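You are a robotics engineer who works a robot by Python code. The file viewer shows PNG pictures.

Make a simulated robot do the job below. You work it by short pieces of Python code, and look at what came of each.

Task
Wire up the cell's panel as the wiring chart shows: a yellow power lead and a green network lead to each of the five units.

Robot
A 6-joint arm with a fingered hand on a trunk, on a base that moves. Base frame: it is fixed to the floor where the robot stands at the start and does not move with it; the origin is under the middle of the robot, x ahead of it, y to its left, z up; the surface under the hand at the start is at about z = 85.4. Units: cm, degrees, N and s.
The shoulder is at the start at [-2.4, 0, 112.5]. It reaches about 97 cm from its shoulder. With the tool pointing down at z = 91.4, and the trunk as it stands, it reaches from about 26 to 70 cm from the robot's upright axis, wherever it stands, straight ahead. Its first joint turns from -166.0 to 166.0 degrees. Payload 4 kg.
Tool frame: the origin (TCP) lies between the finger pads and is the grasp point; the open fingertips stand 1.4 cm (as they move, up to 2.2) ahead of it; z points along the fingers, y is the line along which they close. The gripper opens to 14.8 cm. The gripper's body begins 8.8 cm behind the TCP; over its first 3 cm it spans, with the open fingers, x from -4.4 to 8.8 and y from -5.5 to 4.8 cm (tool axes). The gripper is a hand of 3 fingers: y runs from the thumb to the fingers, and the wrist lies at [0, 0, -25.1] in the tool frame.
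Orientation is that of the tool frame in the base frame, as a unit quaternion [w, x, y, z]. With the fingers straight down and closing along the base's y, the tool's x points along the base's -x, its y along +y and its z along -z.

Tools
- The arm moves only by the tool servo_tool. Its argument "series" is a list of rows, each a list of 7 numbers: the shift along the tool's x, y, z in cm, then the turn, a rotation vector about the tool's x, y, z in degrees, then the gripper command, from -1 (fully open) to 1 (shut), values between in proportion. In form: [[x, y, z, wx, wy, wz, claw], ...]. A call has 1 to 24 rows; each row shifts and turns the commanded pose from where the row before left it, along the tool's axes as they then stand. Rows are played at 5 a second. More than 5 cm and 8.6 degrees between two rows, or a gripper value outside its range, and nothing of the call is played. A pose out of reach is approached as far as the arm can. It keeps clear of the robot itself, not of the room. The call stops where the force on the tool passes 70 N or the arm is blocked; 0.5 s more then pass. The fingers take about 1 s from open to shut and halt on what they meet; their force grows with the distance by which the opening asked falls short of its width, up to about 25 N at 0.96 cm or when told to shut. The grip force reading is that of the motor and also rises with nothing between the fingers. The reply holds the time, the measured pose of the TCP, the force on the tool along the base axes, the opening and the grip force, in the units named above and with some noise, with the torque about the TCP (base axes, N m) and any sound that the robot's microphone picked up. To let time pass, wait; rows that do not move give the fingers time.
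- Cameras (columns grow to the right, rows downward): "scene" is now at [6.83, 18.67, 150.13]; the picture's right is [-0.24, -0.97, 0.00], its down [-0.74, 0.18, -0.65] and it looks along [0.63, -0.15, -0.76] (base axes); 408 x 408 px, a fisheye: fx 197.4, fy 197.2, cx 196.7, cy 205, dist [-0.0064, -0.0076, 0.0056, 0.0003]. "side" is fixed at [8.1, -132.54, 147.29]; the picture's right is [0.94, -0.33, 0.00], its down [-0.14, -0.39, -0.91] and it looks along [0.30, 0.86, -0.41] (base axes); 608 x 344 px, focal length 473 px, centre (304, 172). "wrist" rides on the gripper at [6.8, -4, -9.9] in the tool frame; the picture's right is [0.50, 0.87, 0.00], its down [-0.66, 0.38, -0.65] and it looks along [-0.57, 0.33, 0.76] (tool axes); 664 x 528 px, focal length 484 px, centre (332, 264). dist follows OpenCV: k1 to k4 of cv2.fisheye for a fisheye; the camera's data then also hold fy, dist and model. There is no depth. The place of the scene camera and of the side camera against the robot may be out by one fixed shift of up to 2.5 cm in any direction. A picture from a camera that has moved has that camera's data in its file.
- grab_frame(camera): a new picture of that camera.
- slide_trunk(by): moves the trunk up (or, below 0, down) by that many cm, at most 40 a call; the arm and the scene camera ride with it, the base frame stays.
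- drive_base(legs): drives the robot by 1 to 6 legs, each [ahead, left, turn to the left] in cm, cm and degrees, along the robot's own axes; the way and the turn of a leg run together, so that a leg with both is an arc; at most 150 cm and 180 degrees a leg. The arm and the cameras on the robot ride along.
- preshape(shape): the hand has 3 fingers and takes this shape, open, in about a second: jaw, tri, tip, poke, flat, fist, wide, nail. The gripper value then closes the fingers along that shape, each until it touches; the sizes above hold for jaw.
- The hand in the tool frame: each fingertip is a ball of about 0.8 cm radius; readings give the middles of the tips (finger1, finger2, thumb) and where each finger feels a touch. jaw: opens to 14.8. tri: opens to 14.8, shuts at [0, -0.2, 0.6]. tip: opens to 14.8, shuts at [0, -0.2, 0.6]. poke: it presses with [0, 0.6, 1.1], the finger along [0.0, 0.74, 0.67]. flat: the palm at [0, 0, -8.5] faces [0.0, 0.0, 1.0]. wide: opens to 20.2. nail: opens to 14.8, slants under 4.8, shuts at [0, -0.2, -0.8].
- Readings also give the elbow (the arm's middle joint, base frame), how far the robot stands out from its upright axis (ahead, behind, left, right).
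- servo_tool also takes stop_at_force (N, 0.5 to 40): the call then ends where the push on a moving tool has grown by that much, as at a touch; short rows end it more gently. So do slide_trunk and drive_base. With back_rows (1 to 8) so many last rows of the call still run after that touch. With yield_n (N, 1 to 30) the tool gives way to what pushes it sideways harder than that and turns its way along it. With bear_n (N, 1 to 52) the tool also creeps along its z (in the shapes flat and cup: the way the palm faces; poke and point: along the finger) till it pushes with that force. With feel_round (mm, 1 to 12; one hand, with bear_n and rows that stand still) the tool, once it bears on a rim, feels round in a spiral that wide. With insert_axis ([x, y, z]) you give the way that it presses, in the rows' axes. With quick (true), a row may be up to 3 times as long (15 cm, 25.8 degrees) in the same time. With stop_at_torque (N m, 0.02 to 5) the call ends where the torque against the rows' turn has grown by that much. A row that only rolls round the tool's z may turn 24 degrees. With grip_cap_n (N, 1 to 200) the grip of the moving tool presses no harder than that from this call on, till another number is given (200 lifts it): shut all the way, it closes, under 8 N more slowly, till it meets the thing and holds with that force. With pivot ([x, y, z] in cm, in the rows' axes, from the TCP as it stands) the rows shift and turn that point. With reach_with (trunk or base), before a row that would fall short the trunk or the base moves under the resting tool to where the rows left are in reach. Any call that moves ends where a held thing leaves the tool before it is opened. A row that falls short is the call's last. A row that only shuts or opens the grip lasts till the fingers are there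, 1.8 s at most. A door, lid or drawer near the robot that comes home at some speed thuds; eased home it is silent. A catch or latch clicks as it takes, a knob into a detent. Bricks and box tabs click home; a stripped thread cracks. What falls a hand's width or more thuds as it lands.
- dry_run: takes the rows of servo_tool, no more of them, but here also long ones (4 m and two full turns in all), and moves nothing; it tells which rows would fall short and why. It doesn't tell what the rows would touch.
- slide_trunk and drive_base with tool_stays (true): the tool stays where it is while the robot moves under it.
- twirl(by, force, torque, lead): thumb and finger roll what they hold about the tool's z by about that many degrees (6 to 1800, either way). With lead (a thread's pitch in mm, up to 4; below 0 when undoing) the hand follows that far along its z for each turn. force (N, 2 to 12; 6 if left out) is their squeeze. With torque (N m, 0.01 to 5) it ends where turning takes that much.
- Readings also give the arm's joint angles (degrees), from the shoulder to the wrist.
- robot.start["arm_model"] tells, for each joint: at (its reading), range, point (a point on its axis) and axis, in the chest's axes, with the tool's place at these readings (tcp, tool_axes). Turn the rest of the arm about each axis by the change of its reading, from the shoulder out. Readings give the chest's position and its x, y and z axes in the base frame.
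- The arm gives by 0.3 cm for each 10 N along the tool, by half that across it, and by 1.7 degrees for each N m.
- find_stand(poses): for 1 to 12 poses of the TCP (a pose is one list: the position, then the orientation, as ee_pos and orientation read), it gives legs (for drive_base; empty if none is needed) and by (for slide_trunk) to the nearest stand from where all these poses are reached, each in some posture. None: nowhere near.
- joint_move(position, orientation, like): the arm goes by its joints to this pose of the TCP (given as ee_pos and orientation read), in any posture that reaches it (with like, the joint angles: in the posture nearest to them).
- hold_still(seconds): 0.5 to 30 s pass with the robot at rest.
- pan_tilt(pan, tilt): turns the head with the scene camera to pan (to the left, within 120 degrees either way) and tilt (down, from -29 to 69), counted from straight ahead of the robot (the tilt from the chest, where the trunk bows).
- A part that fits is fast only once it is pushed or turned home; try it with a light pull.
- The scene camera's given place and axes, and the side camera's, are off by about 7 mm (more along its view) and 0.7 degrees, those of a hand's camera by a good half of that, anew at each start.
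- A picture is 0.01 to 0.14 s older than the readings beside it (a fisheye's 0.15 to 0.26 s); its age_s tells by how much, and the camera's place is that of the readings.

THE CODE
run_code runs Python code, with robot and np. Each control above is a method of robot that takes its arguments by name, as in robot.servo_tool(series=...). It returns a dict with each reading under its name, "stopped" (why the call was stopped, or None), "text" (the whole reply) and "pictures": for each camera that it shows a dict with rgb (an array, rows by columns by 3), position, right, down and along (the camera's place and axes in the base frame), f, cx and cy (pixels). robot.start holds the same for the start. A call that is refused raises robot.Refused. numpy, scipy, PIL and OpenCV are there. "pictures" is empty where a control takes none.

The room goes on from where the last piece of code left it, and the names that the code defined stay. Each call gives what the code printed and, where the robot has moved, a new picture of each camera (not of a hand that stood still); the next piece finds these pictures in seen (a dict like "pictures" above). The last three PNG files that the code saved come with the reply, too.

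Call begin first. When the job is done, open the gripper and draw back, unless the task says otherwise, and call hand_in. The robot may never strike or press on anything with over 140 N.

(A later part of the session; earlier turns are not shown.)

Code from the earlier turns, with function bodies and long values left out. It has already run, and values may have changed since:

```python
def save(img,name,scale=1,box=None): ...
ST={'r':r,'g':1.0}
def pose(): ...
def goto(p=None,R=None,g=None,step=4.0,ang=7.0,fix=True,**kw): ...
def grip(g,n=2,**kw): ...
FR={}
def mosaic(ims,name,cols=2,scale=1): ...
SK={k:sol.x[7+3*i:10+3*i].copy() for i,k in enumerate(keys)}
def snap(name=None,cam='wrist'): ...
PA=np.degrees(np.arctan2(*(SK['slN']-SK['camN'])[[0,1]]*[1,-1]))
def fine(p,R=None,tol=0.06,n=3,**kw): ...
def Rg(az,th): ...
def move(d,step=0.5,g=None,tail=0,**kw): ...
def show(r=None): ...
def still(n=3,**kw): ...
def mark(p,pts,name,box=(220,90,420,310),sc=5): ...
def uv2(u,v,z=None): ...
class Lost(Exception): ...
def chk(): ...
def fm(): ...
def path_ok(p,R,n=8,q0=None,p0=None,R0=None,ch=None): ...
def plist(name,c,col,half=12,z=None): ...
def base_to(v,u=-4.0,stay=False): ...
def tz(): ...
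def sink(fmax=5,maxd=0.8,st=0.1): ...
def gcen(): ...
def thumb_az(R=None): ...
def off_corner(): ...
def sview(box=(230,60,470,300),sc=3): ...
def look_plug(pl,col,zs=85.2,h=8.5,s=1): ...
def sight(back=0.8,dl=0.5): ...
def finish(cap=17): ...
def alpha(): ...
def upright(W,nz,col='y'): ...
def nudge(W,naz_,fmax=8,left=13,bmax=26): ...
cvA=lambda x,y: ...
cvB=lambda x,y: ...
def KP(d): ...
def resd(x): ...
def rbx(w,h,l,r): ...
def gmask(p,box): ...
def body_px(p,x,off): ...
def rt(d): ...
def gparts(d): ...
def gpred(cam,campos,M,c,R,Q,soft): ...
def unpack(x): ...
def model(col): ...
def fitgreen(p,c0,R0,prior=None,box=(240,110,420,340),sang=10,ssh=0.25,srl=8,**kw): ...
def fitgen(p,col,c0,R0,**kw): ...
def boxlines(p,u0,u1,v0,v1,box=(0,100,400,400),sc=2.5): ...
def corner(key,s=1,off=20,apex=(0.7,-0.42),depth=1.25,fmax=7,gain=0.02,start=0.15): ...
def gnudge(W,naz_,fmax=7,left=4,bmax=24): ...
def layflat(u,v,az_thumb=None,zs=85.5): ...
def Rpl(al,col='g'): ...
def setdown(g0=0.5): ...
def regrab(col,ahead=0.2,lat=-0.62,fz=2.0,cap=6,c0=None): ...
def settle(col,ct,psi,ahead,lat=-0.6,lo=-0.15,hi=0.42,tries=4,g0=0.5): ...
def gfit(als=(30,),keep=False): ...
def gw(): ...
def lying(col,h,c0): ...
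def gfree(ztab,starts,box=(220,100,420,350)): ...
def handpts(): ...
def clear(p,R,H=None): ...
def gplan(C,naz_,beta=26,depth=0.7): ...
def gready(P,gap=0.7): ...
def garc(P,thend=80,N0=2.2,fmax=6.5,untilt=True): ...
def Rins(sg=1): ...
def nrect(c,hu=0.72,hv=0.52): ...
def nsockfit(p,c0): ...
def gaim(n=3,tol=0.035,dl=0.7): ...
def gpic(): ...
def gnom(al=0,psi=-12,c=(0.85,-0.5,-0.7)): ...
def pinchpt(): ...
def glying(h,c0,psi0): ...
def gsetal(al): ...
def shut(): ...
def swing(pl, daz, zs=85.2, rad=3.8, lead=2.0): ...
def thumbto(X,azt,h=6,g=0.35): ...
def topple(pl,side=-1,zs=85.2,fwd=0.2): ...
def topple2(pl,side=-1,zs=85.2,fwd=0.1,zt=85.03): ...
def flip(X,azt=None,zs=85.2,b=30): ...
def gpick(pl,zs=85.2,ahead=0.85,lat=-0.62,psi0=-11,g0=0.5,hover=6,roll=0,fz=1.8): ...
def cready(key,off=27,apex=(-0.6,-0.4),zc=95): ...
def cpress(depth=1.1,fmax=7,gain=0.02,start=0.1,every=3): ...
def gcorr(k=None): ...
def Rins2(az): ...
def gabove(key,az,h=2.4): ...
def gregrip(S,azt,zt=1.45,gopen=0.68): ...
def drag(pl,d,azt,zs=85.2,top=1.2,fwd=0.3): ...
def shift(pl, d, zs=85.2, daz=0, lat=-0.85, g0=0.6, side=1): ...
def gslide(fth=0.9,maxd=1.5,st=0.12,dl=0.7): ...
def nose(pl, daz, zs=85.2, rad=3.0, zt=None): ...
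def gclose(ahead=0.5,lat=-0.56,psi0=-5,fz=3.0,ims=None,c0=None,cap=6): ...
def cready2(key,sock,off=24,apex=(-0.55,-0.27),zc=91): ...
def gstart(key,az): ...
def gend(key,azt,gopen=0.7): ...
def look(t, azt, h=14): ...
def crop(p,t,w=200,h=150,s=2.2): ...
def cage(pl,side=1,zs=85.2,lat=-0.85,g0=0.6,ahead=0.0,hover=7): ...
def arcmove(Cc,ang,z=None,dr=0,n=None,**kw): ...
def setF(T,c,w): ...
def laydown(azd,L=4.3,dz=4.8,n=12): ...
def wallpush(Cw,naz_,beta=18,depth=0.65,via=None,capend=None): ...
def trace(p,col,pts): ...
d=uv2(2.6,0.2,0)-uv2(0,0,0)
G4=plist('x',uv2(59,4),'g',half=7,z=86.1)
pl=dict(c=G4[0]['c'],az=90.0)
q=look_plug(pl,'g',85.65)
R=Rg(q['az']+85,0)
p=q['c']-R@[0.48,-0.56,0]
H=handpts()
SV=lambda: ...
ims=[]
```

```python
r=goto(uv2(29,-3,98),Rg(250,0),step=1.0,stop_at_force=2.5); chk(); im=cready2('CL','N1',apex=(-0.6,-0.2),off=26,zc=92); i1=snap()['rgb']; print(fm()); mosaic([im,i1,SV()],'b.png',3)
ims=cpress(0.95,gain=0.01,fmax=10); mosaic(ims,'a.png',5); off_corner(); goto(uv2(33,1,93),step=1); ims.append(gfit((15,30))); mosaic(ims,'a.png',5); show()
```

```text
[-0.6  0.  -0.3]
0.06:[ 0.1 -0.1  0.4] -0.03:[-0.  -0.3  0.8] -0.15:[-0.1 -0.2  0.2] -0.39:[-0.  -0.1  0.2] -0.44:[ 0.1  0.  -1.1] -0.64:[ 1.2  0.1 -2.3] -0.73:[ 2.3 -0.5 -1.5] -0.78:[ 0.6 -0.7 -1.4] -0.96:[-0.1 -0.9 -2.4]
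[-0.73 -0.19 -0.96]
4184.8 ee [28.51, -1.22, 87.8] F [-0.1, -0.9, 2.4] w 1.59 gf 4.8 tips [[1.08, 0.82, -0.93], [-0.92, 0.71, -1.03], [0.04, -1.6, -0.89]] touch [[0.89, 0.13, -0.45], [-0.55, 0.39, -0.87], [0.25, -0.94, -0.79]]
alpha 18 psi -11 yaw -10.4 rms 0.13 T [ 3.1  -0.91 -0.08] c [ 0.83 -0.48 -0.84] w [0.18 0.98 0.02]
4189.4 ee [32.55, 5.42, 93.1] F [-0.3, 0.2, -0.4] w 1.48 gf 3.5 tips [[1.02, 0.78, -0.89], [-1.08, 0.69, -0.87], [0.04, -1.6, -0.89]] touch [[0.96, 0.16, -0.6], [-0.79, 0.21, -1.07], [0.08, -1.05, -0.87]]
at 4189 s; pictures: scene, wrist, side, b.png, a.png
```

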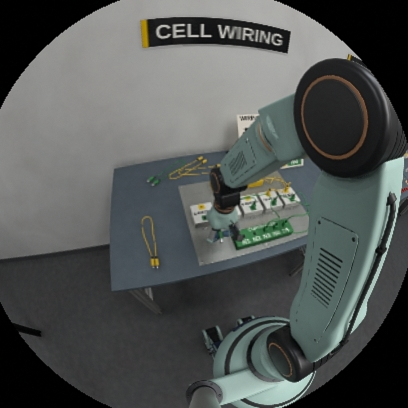

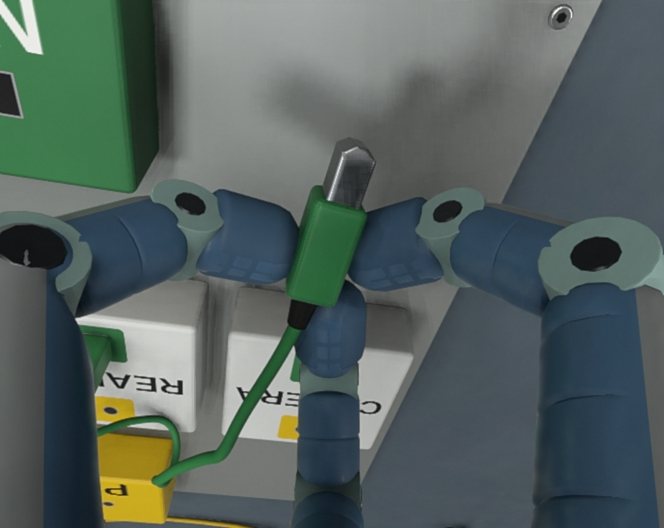

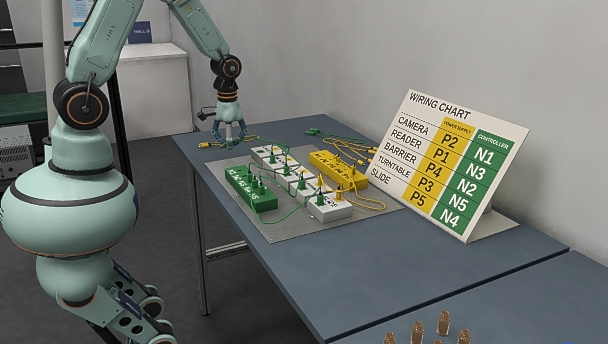

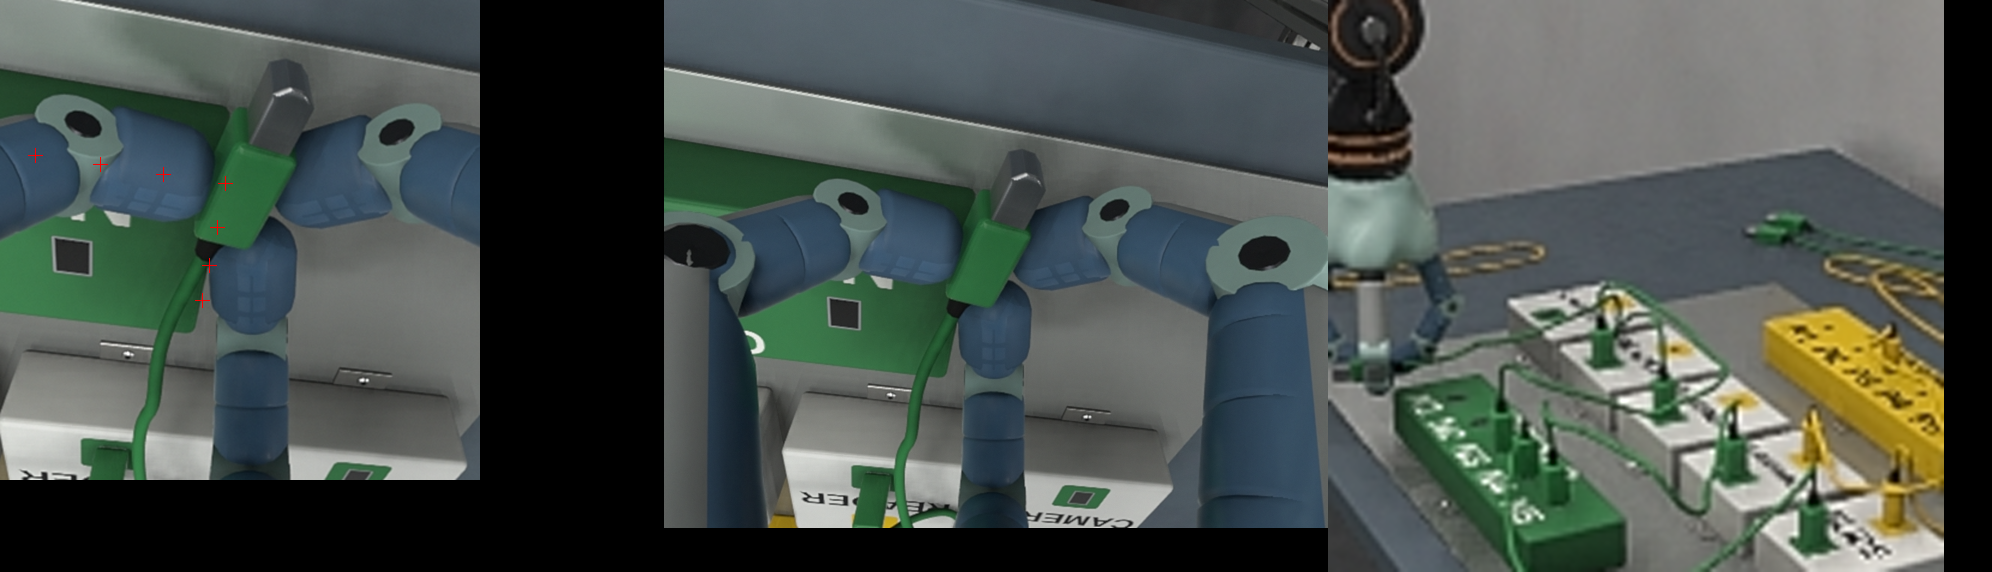

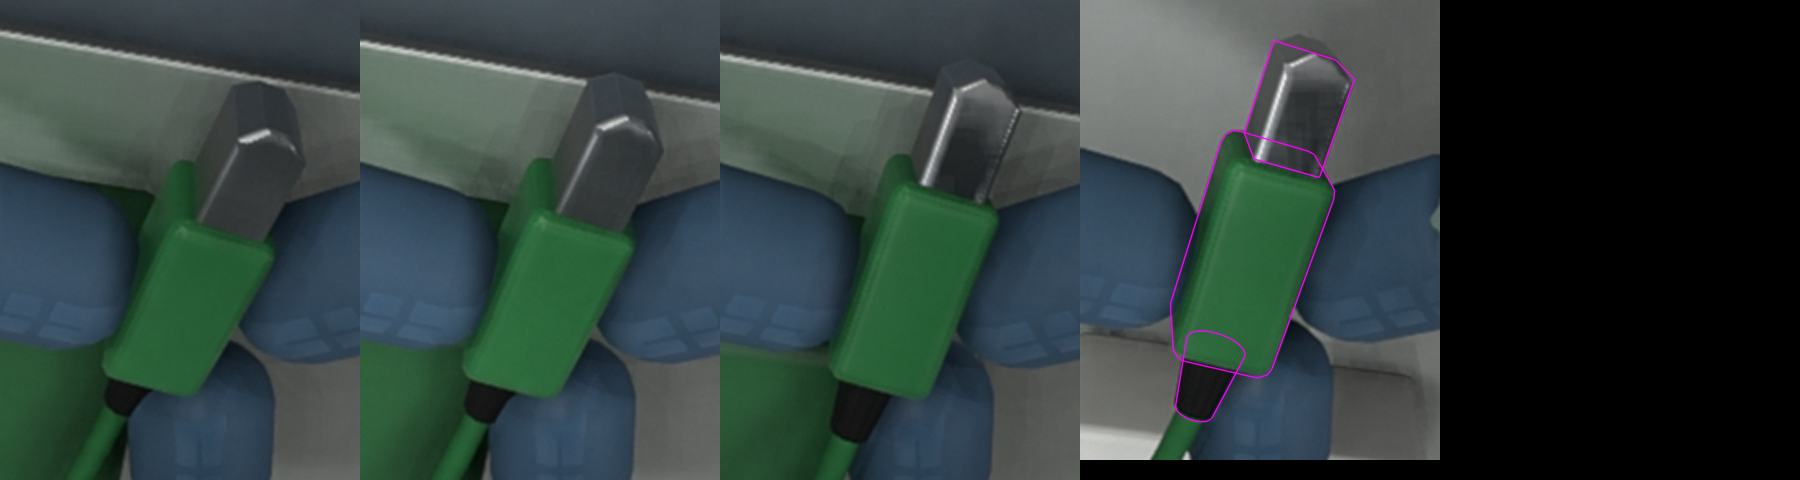

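```python
grip(1.0,2,grip_cap_n=6); grip(1.0,1,grip_cap_n=5); im=cready2('CL',None,apex=(-0.25,-0.25),off=22,zc=92)
ims=cpress(1.0,gain=0.01,fmax=9); mosaic(ims,'a.png',5); off_corner(); goto(uv2(33,1,93),step=1); ims.append(gfit((20,32))); mosaic(ims,'a.png',5); show()
```

```text
0.07:[-0.2  0.   0.4] -0.11:[ 0.2 -0.   0.1] -0.16:[-0.5  0.1 -2.7] -0.23:[-0.2  0.  -4.9] -0.27:[ 0.5  0.2 -7.8] -0.28:[ -0.9   0.2 -10.8]
[-0.08 -0.23 -0.28]
4202.6 ee [29.17, -1.31, 88.48] F [0.88, -0.05, 10.84] w 1.63 gf 4.9 tips [[1.07, 0.75, -0.95], [-1.11, 0.68, -1.11], [0.04, -1.6, -0.89]] touch [[0.88, 0.08, -0.56], [-1.3, 0.39, -0.46], [-0.02, -1.08, -0.75]]
alpha 20 psi -11 yaw -11.6 rms 0.13 T [ 3.09 -0.91 -0.04] c [ 0.84 -0.46 -0.86] w [ 0.2   0.98 -0.02]
4207.2 ee [32.68, 5.62, 92.93] F [-0.3, 0.1, -0.1] w 1.56 gf 3.4 tips [[1.1, 0.8, -0.9], [-1.14, 0.68, -1.03], [0.04, -1.6, -0.89]] touch [[0.98, 0.18, -0.91], [-0.64, 0.35, -1.02], [0.09, -1.01, -0.9]]
at 4207 s; pictures: scene, wrist, side, a.png
```

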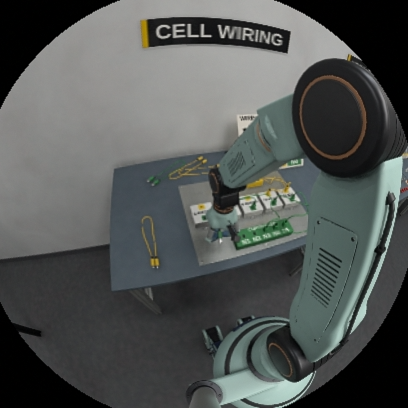

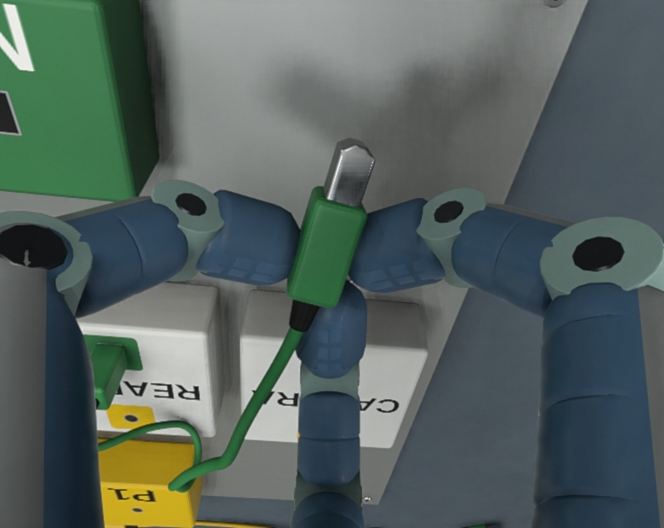

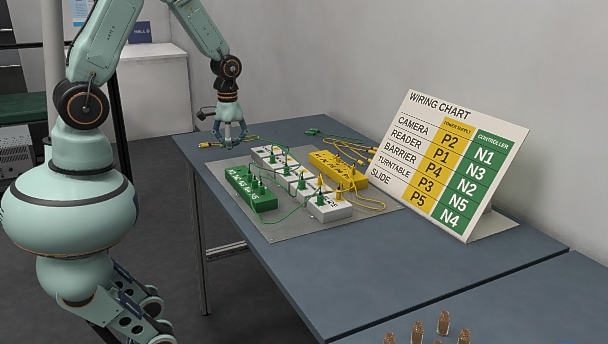

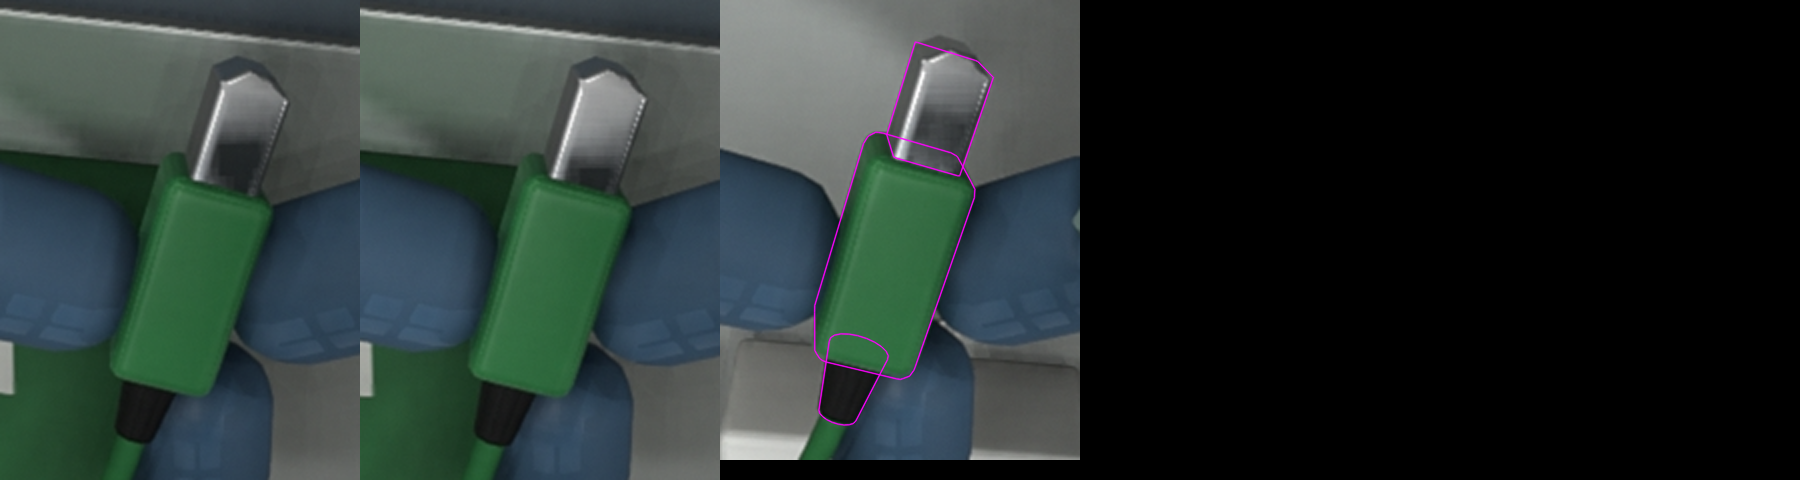

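```python
grip(1.0,2,grip_cap_n=6)
for name,Cw,nz in [('rear',uv2(35.4,-6.5,88.76),PA+180),('left',uv2(29.8,-5.42,88.76),PA-90)]:
  for b in(22,26,30):
    P=gplan(Cw,nz,beta=b,depth=0.65); R=P['RB'](b); ms=[path_ok(P['GP'](t)-R@P['G'],R,n=8)[0] for t in (P['th0'],82)]; print(name,b,P['cl'],round(P['th0']),round(P['azt']),np.round(ms))
print(pinchpt(),ST['r']['touch'],ST['r']['gripper_force'])
```

```text
rear 22 (np.float64(0.5335535665687197), 'ctl2') 30 266 [-46. -44.]
rear 26 (np.float64(0.5082209002791254), 'ctl2') 34 266 [-15. -15.]
rear 30 (np.float64(0.4852941033045304), 'ctl2') 38 266 [-22. -22.]
left 22 (np.float64(0.5547200531310579), 'ctl2') 30 -4 [-50. -49.]
left 26 (np.float64(0.5297309838966928), 'ctl2') 34 -4 [-55. -54.]
left 30 (np.float64(0.507124842772896), 'ctl2') 38 -4 [-59. -58.]
[ 0.62 -0.41 -0.94] [[1.01, 0.23, -0.82], [-0.7, 0.26, -1.01], [0.07, -0.97, -0.89]] 4.1
at 4208 s; pictures: scene, wrist, side
```

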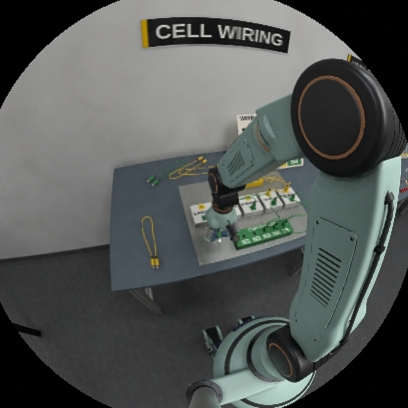

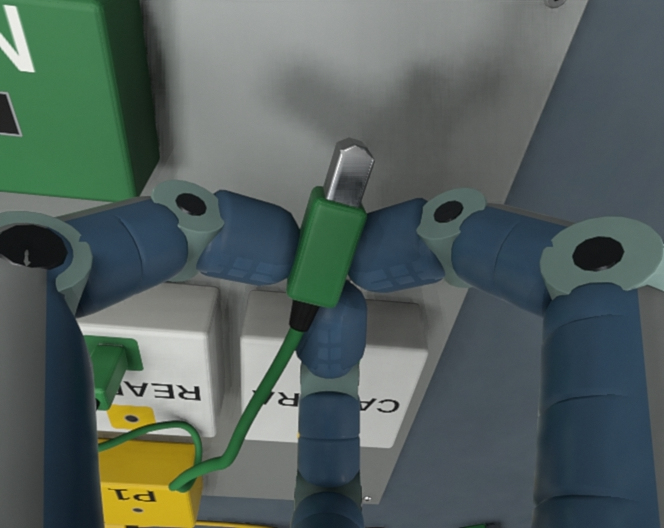

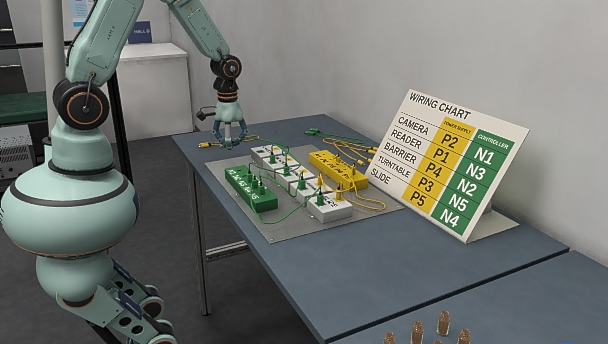

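```python
base_to(-42,stay=True); chk(); gfit((20,),keep=True); Cw=uv2(35.4,-6.4,88.76)
P=gplan(Cw,PA+180,beta=28,depth=0.65); R=P['RB'](28); ms=[path_ok(P['GP'](t)-R@P['G'],R,n=8) for t in (P['th0'],82)]; print(ms)
if min(m[0] for m in ms)>6: wallpush(Cw,PA+180,beta=28)
```

```text
base None [ -3.79 -42.93] 8.3 [32.59, 5.22, 92.99]
alpha 19 psi -12 yaw -12.7 rms 0.11 T [ 3.1  -0.97 -0.09] c [ 0.85 -0.48 -0.89] w [ 0.22  0.98 -0.03]
[(np.float64(23.248706478373503), array([-47.89,  36.28,   0.  , 105.79, -65.79,  28.25,  27.91]), np.float64(11.551235000896355)), (np.float64(24.09974645813326), array([-49.65,  33.93,   0.  , 108.45, -65.74,  29.1 ,  29.44]), np.float64(11.260556001557177))]
clear (np.float64(0.6311316498845136), 'ctl2') th0 35 thumb 265
goto err 0.4230998061153088 0.2358410578022563
f0 [-0.15  0.08 -0.18] None
outline change 0.020
contact after 0.83 [0.6 0.  0.3]
37:0.6,0.1,0.3(-0.04) 40:0.6,0.1,-0.1(-0.20) 41:0.6,0.0,0.2(0.08) 45:1.6,-0.1,0.1(-0.06) 47:1.3,-0.3,0.6(0.18) 49:1.1,-0.1,0.1(0.23) 56:0.9,-0.2,0.3(0.07) 60:0.9,0.3,0.3(-0.03) 63:0.9,-0.4,0.0(0.02) 66:0.7,0.2,-0.1(0.03) 70:0.8,0.2,0.4(-0.00) 73:0.8,0.1,-0.0(0.04) 75:0.7,0.3,-0.1(0.06) 79:0.3,0.4,0.2(0.11) 86:1.4,0.2,-0.1(0.05)
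4243.0 ee [37.11, -1.61, 90.37] F [1.28, 0.1, -0.27] w 1.37 gf 4.7 tips [[1.03, 0.78, -0.85], [-0.89, 0.65, -0.99], [0.03, -1.47, -0.85]] touch [[0.86, 0.17, -0.56], [-0.36, 0.35, -1.27], [0.31, -0.97, -0.59]]
22:1.2,0.2,-0.0 17:1.4,0.6,0.4 11:0.7,-0.2,0.1 6:1.1,-0.1,0.2 0:1.3,0.3,0.4
4254.6 ee [37.9, -1.41, 92.38] F [-0.16, 0.05, -0.05] w 1.27 gf 6.2 tips [[1.03, 0.78, -0.85], [-0.85, 0.48, -1.1], [0.03, -1.47, -0.85]] touch [[0.9, 0.17, -0.67], None, [0.33, -1.01, -0.64]]
alpha 90 psi -141 yaw -22.3 rms 0.13 T [ 0.61 -0.38  1.88] c [ 0.62 -0.37 -0.55] w [0.38 0.93 0.01]
at 4255 s; pictures: scene, wrist, side, a.png
```

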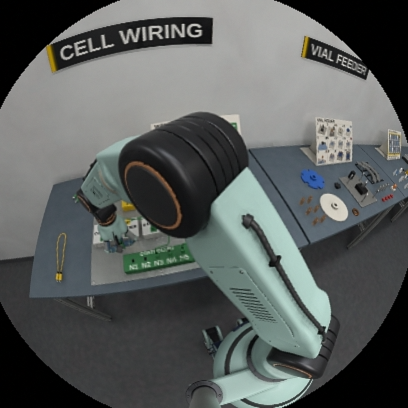

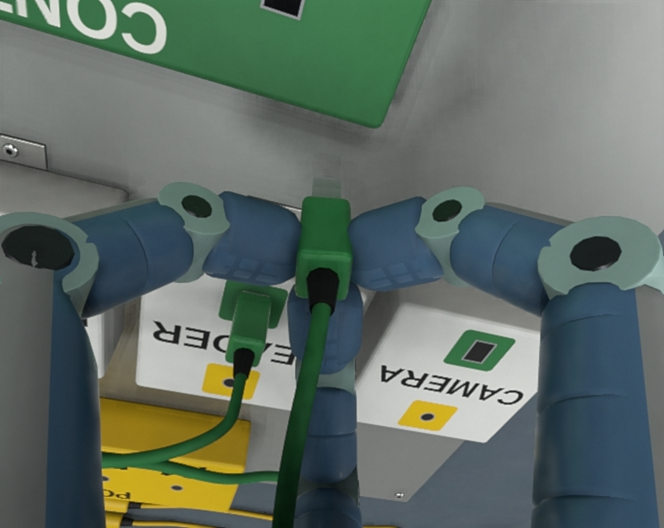

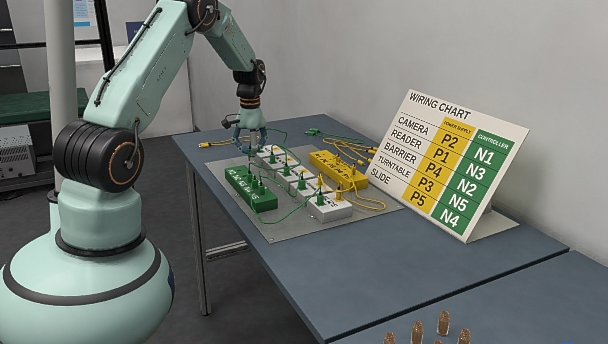

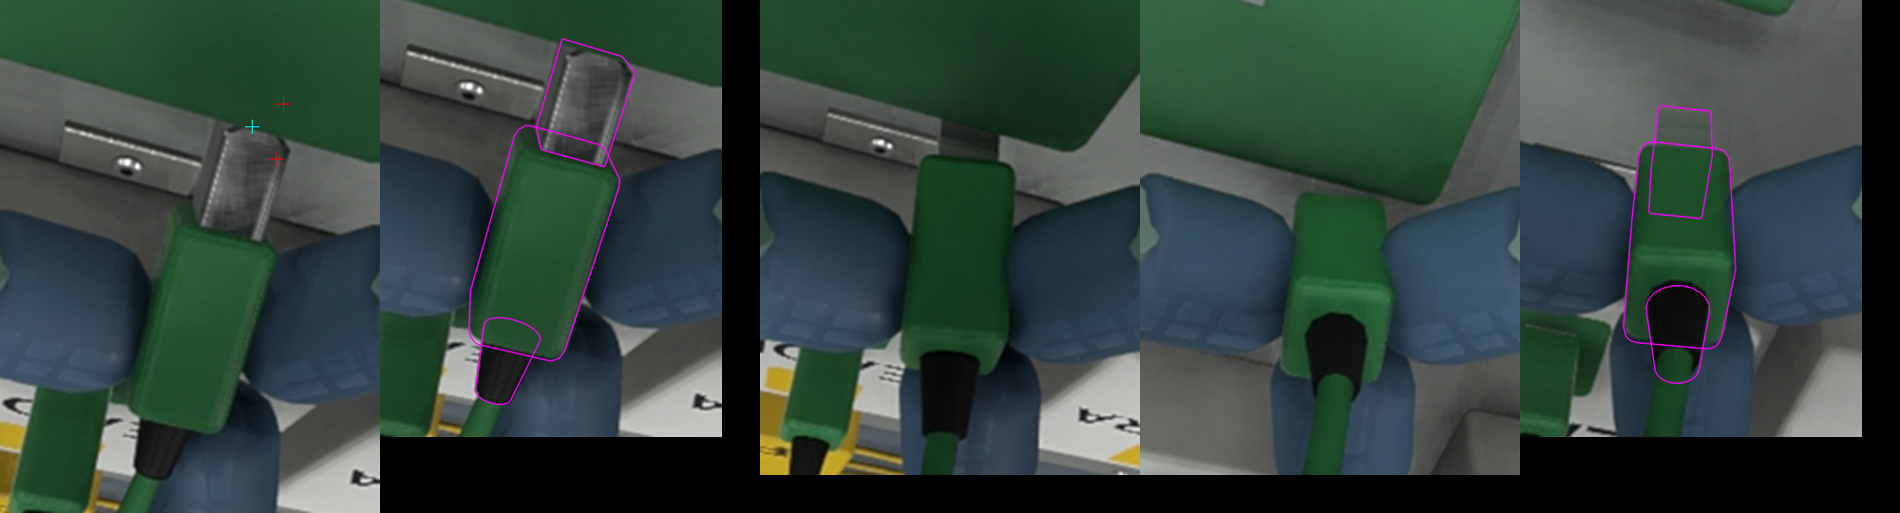

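```python
goto(uv2(36,0,94.5),step=1.0); chk(); still(2); im=gfit((80,88),keep=True); mosaic([im,FR['n1']['rgb'],SV()],'a.png',3); show()
gcorr(); T=ST['T']
for a0 in(260,80):
    R,azt=Rins2(a0); print(azt,np.degrees(np.arccos(-R[2,2])),[clear(SK['N2']-R@T-[0,0,d],R) for d in(0,0.6)],path_ok(SK['N2']-R@T+[0,0,3],R,n=6)[0])
print([ (a,clear(SK['N2']+[0,0,0.7],Rg(a,0))) for a in (PA+180,PA+187,PA+195)])
```

```text
alpha 89 psi 133 yaw -24.2 rms 0.10 T [ 0.59 -0.33  1.87] c [ 0.62 -0.36 -0.56] w [ 0.41  0.91 -0.01]
4256.9 ee [35.48, 4.79, 94.48] F [-0.43, 0.15, -0.22] w 1.29 gf 5.9 tips [[1.03, 0.78, -0.85], [-0.85, 0.48, -1.1], [0.03, -1.47, -0.85]] touch [[0.91, 0.2, -0.57], None, [0.35, -0.97, -0.75]]
k 0.986 [ 0.69 -0.39  1.71]
-106.51426495092058 0.8299136464478976 [(np.float64(-0.3320666798030557), 'N3_21'), (np.float64(-0.6044611239035199), 'N3_21')] 37.29961243934986
73.48573504907944 0.8299136464478976 [(np.float64(0.14467411440502964), 'N3_3'), (np.float64(-0.05095489829427713), 'N3_3')] -28.9331407980022
[(np.float64(187.6413381111635), (np.float64(0.288067243114825), 'N3_12')), (np.float64(194.6413381111635), (np.float64(0.6674370709348825), 'N3_12')), (np.float64(202.6413381111635), (np.float64(0.7499999999999971), 'ctl0'))]
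at 4257 s; pictures: scene, wrist, side, a.png
```

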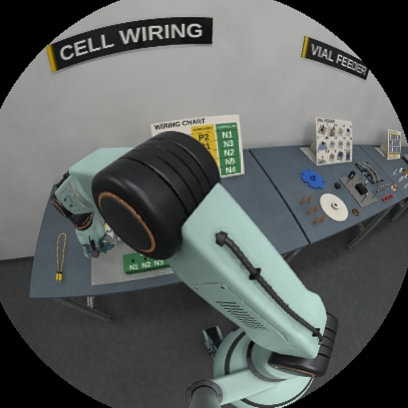

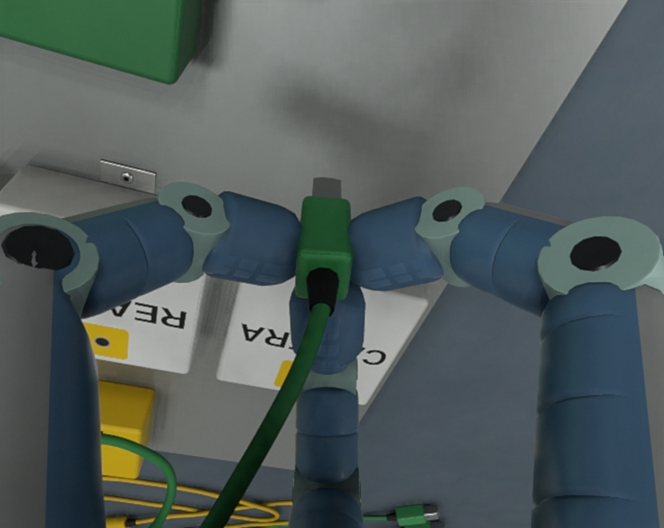

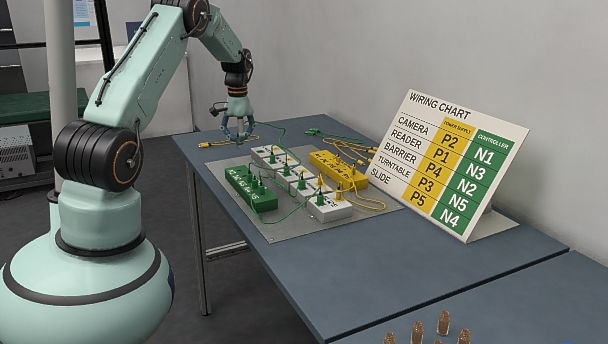

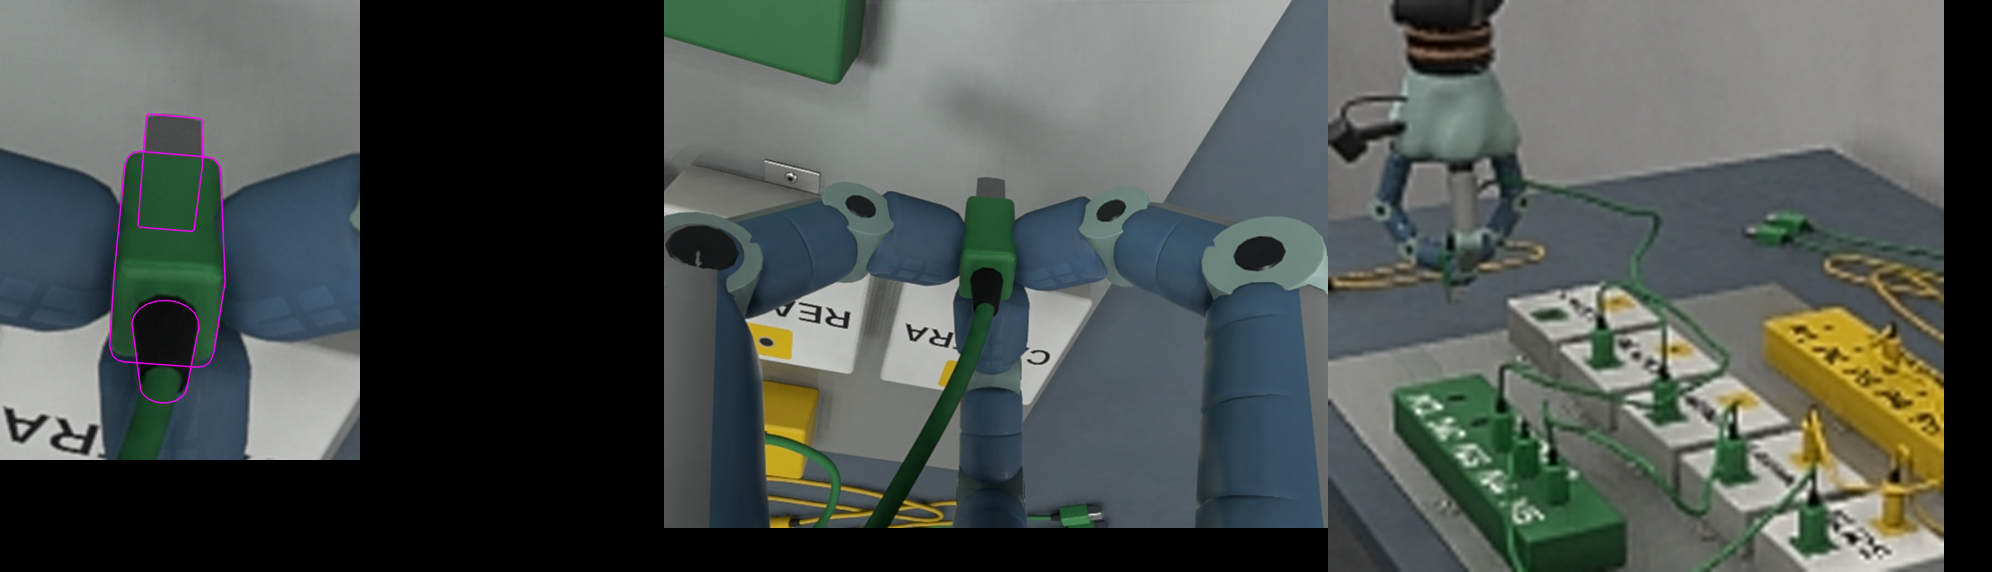

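```python
goto(uv2(32.5,-5,94.5),Rg(254,0),step=1.0); chk(); gstart('N1',260)
```

```text
k 1.018 [ 0.47 -0.27  2.08]
thumb -107 tilt 1 (np.float64(0.4289544936776195), 'ctl0')
socket off None
Traceback (most recent call last):
  File "code337", line 1, in <module>
    goto(uv2(32.5,-5,94.5),Rg(254,0),step=1.0); chk(); gstart('N1',260)
                                                       ~~~~~~^^^^^^^^^^
  File "code273", line 4, in gstart
    gcorr(); gabove(key,az); sight(back=0.65,dl=0.7); ims.append(gaim()); ims+=gslide()[1:]; sink(3.5,0.6); ims.append(gpic())
             ~~~~~~^^^^^^^^
  File "code232", line 18, in gabove
    if c is None: save(im,'a.png'); raise Lost('no socket')
                                    ^^^^^^^^^^^^^^^^^^^^^^^
Lost: no socket
at 4263 s; pictures: scene, wrist, side
```

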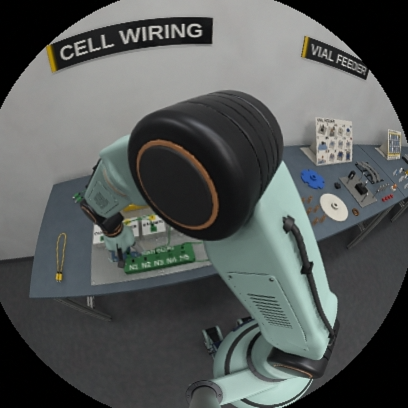

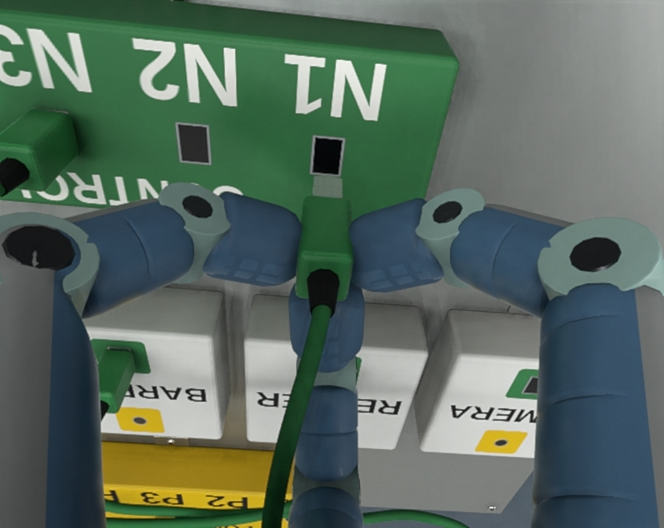

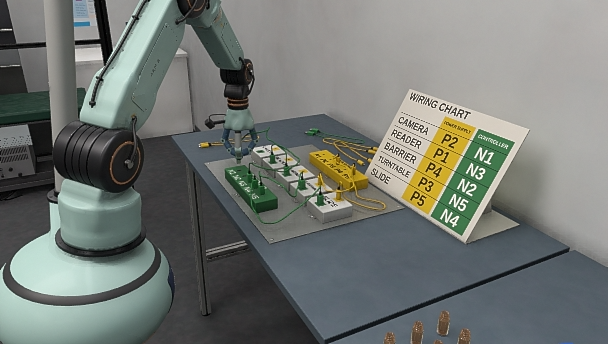

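```python
def gstart2(key,k=None,f2=7.0):
    ims=[]
    try:
        gcorr(k); c,e,V=nsockfit(snap(),SK[key]); print('socket off',c-SK[key],e)
        if e>0.3 or np.linalg.norm(c-SK[key])>0.5: raise Lost('socket')
        ST['c']=c; sight(back=0.65,dl=0.7); ims.append(gaim()); ims+=gslide()[1:]; sink(3.5,0.6); ims.append(gpic())
        chk(); grip(1.0,3,grip_cap_n=10); sink(f2,0.6); ims.append(gpic())
    finally: mosaic(ims or [snap()['rgb']],'a.png',4)
gstart2('N1',0.99,f2=6.0)
```

```text
k 0.990 [ 0.66 -0.37  1.75]
socket off [0.09 0.11 0.  ] 0.13308915748529487
aim err [-0.06 -0.1 ] fit 0.11
aim err [ 0.05 -0.11] fit 0.11
aim err [0.09 0.07] fit 0.09
aim err [-0.04 -0.04] fit 0.12
0.08 [-0.4  0.4  1.8]
0.16 [0.2 0.3 2.3]; 0.12 [0.3 0.5 3.3]; 0.01 [ 0.1 -0.7  3.9]
4273.6 ee [33.85, -4.5, 90.51] F [-0.07, -0.85, 3.72] w 1.23 gf 6.1 tips [[1.03, 0.78, -0.85], [-0.85, 0.48, -1.1], [0.03, -1.47, -0.85]] touch [[0.83, 0.34, -0.69], [-0.1, 0.28, -1.08], [0.35, -0.82, -0.49]]
-0.08 [-0.   0.3  3.3]; -0.15 [ 0.3 -1.7  3.3]; -0.18 [ 0.1 -0.1  5. ]; -0.31 [ 0.5 -0.2  6.3]
4278.0 ee [33.84, -4.64, 90.19] F [0.29, -0.38, 6.1] w 1.07 gf 10.1 tips [[1.02, 0.86, -0.96], [-0.71, 0.39, -1.1], [0.06, -1.4, -0.9]] touch [[0.79, 0.33, -0.44], [-0.02, 0.26, -0.83], [0.36, -0.93, -0.41]]
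at 4278 s; pictures: scene, wrist, side, a.png
```

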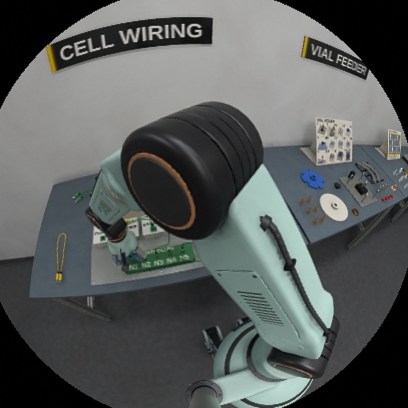

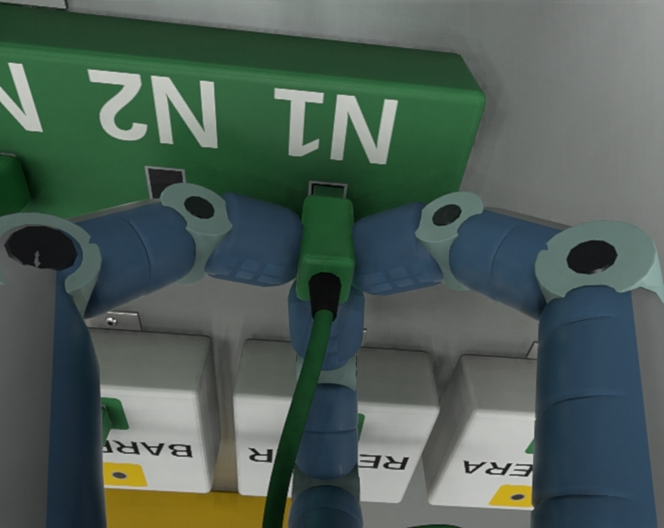

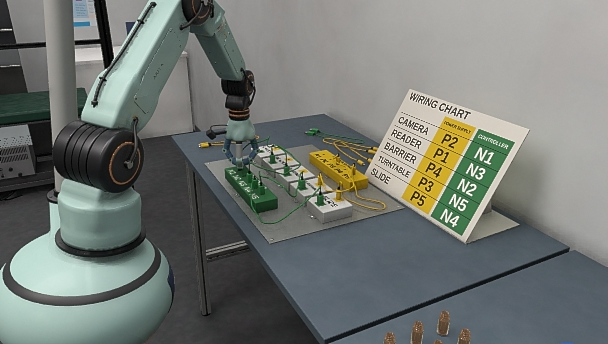

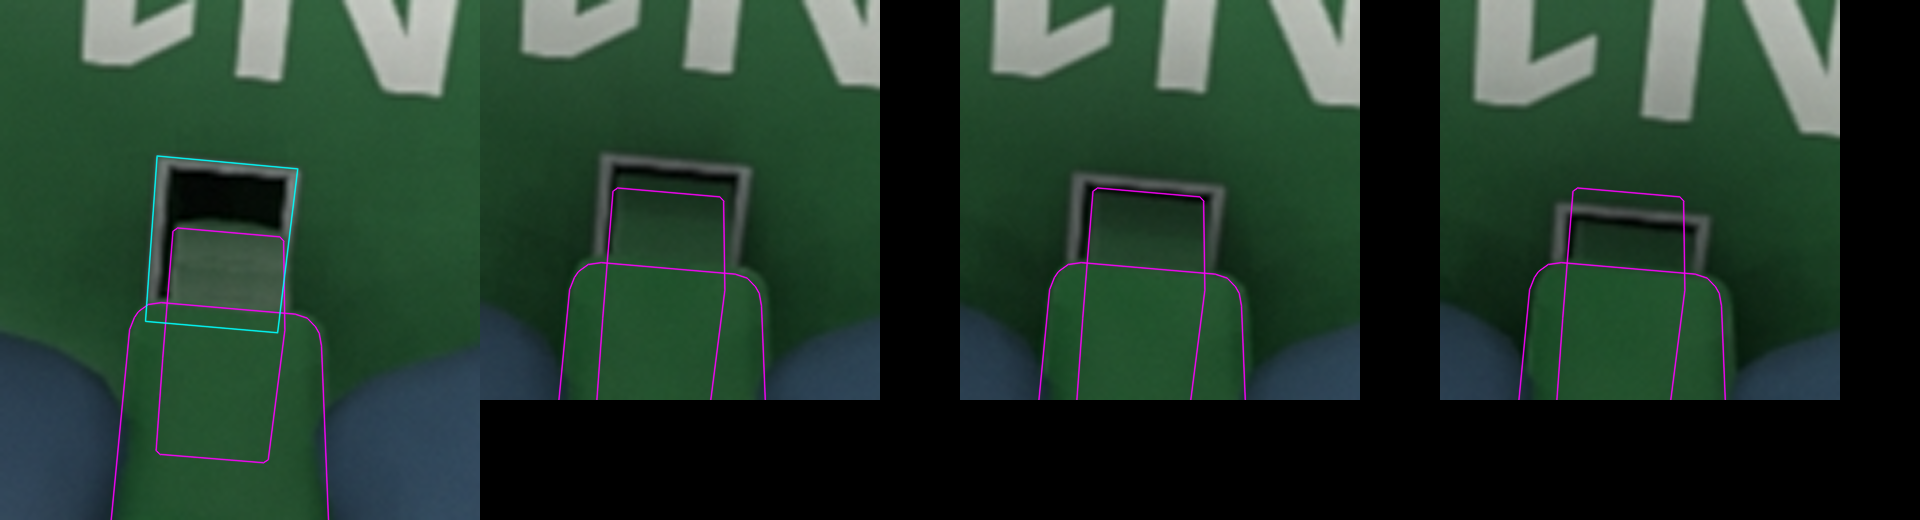

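```python
def gregrip2(S,azt,zt=1.6,gopen=0.64):
    f=fm()[2]; move([0,0,min(0.25,f*0.03)],0.25,tail=1); grip(1.0,1,grip_cap_n=6); grip(gopen,3); R=Rg(azt,0); p0=pose()[0]
    z=max(p0[2],88.76+zt); goto(np.r_[S[:2],z],Rg(thumb_az(),0),step=0.2,ang=4); goto(np.r_[S[:2],z],R,step=0.2,ang=5,stop_at_force=4)
    P=np.r_[S[:2],88.76+zt]-R@[0,-0.05,0]; fine(P,R,step=0.2); im=mark(snap(),[(S,(255,0,0))],None,(240,140,420,350),2)
    grip(0.95,4,grip_cap_n=6); show(); print('centre',gcen()); return [im,mark(snap(),[],None,(240,140,420,350),2)]
ims=gregrip2(ST['c'],PA); chk(); c,r=gcen()
if np.linalg.norm(c)<0.22:
    grip(1.0,2,grip_cap_n=8); ST['S1']=ST['c'].copy(); ST['P1']=pose(); out=[]
    for i in range(6):
        move([0,0,0.2],0.2,tail=2); out.append(str(np.round(fm(),1)))
        if fm()[2]<-6: break
    print(' '.join(out)); chk(); ims.append(mark(snap(),[],None,(240,140,420,350),2)); show()
mosaic(ims,'a.png',3)
```

```text
4290.7 ee [33.03, -4.82, 90.33] F [0.42, 0.08, 0.02] w 1.29 gf 4.1 tips [[1.17, 0.65, -0.79], [-1.32, 0.82, -0.76], [0.02, -1.54, -0.89]] touch [[0.54, 0.63, -0.82], [-0.83, 0.62, -0.82], [0.05, -0.91, -0.85]]
centre (array([-0.13, -0.06]), np.float64(1.4830529309571026))
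[ 0.2  0.1 -2.8] [-0.8 -1.6 -1.7] [-0.2 -0.2  0. ] [-0.1 -0.3  0.6] [-0.4 -0.3 -0.2] [-0.5 -0.2  0.1]
4297.1 ee [32.96, -4.86, 91.59] F [-0.48, -0.18, 0.07] w 1.21 gf 5.5 tips [[1.17, 0.65, -0.79], [-1.3, 0.74, -0.83], [-0.01, -1.38, -0.79]] touch [[0.45, 0.63, -0.61], [-0.78, 0.58, -0.65], [0.01, -0.83, -0.83]]
at 4297 s; pictures: scene, wrist, side, a.png
```

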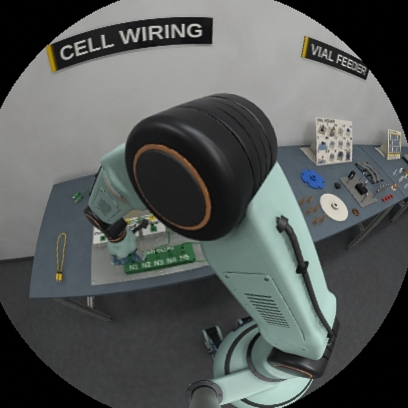

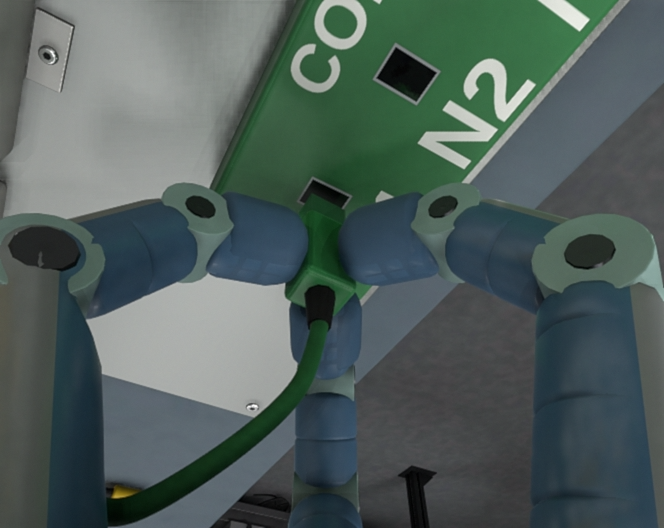

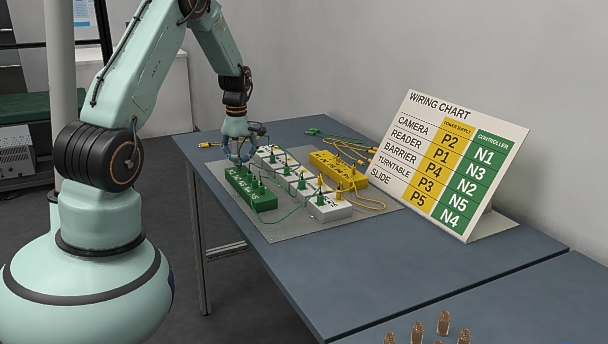

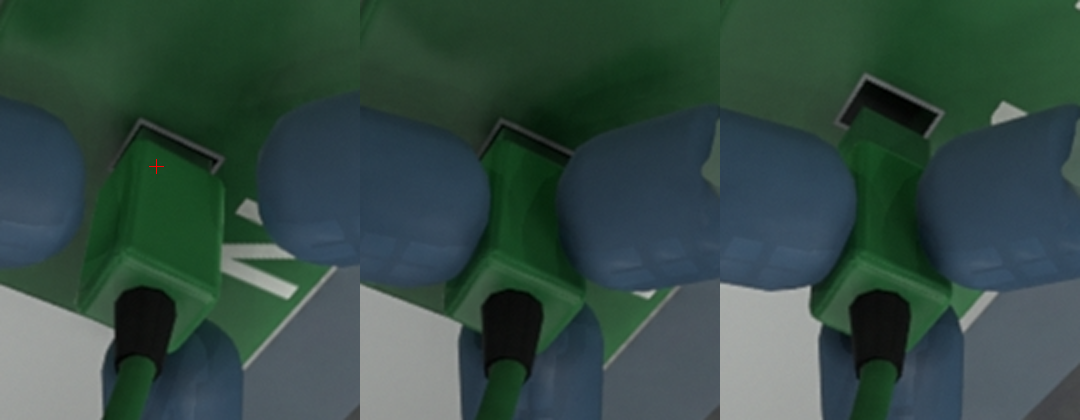

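```python
ST['roll']=0; goto(uv2(32,-8,94),step=0.8); goto(uv2(37,0,95),step=1.2); chk(); setF([-0.1,-0.05,2.1],[-0.12,-0.05,-0.3],[0,1,0]); im=gfit((),keep=True); gcorr(); T=ST['T']
R,azt=Rins2(0); print(azt,np.degrees(np.arccos(-R[2,2])),[clear(SK['N2']-R@T-[0,0,d],R) for d in(0,0.6,1.2)]); mosaic([im,FR['n1']['rgb']],'a.png',2)
```

```text
alpha 89 psi -26 yaw 1.9 rms 0.11 T [-0.02 -0.09  2.15] c [-0.07 -0.07 -0.29] w [-0.03  1.    0.01]
k 1.010 [-0.09 -0.05  2.27]
9.553851350456837 1.4145817333805817 [(np.float64(0.4971426594168147), 'N3_3'), (np.float64(0.19657798829964346), 'N3_3'), (np.float64(0.033270335170833665), 'N3_3')]
at 4300 s; pictures: scene, wrist, side, a.png
```

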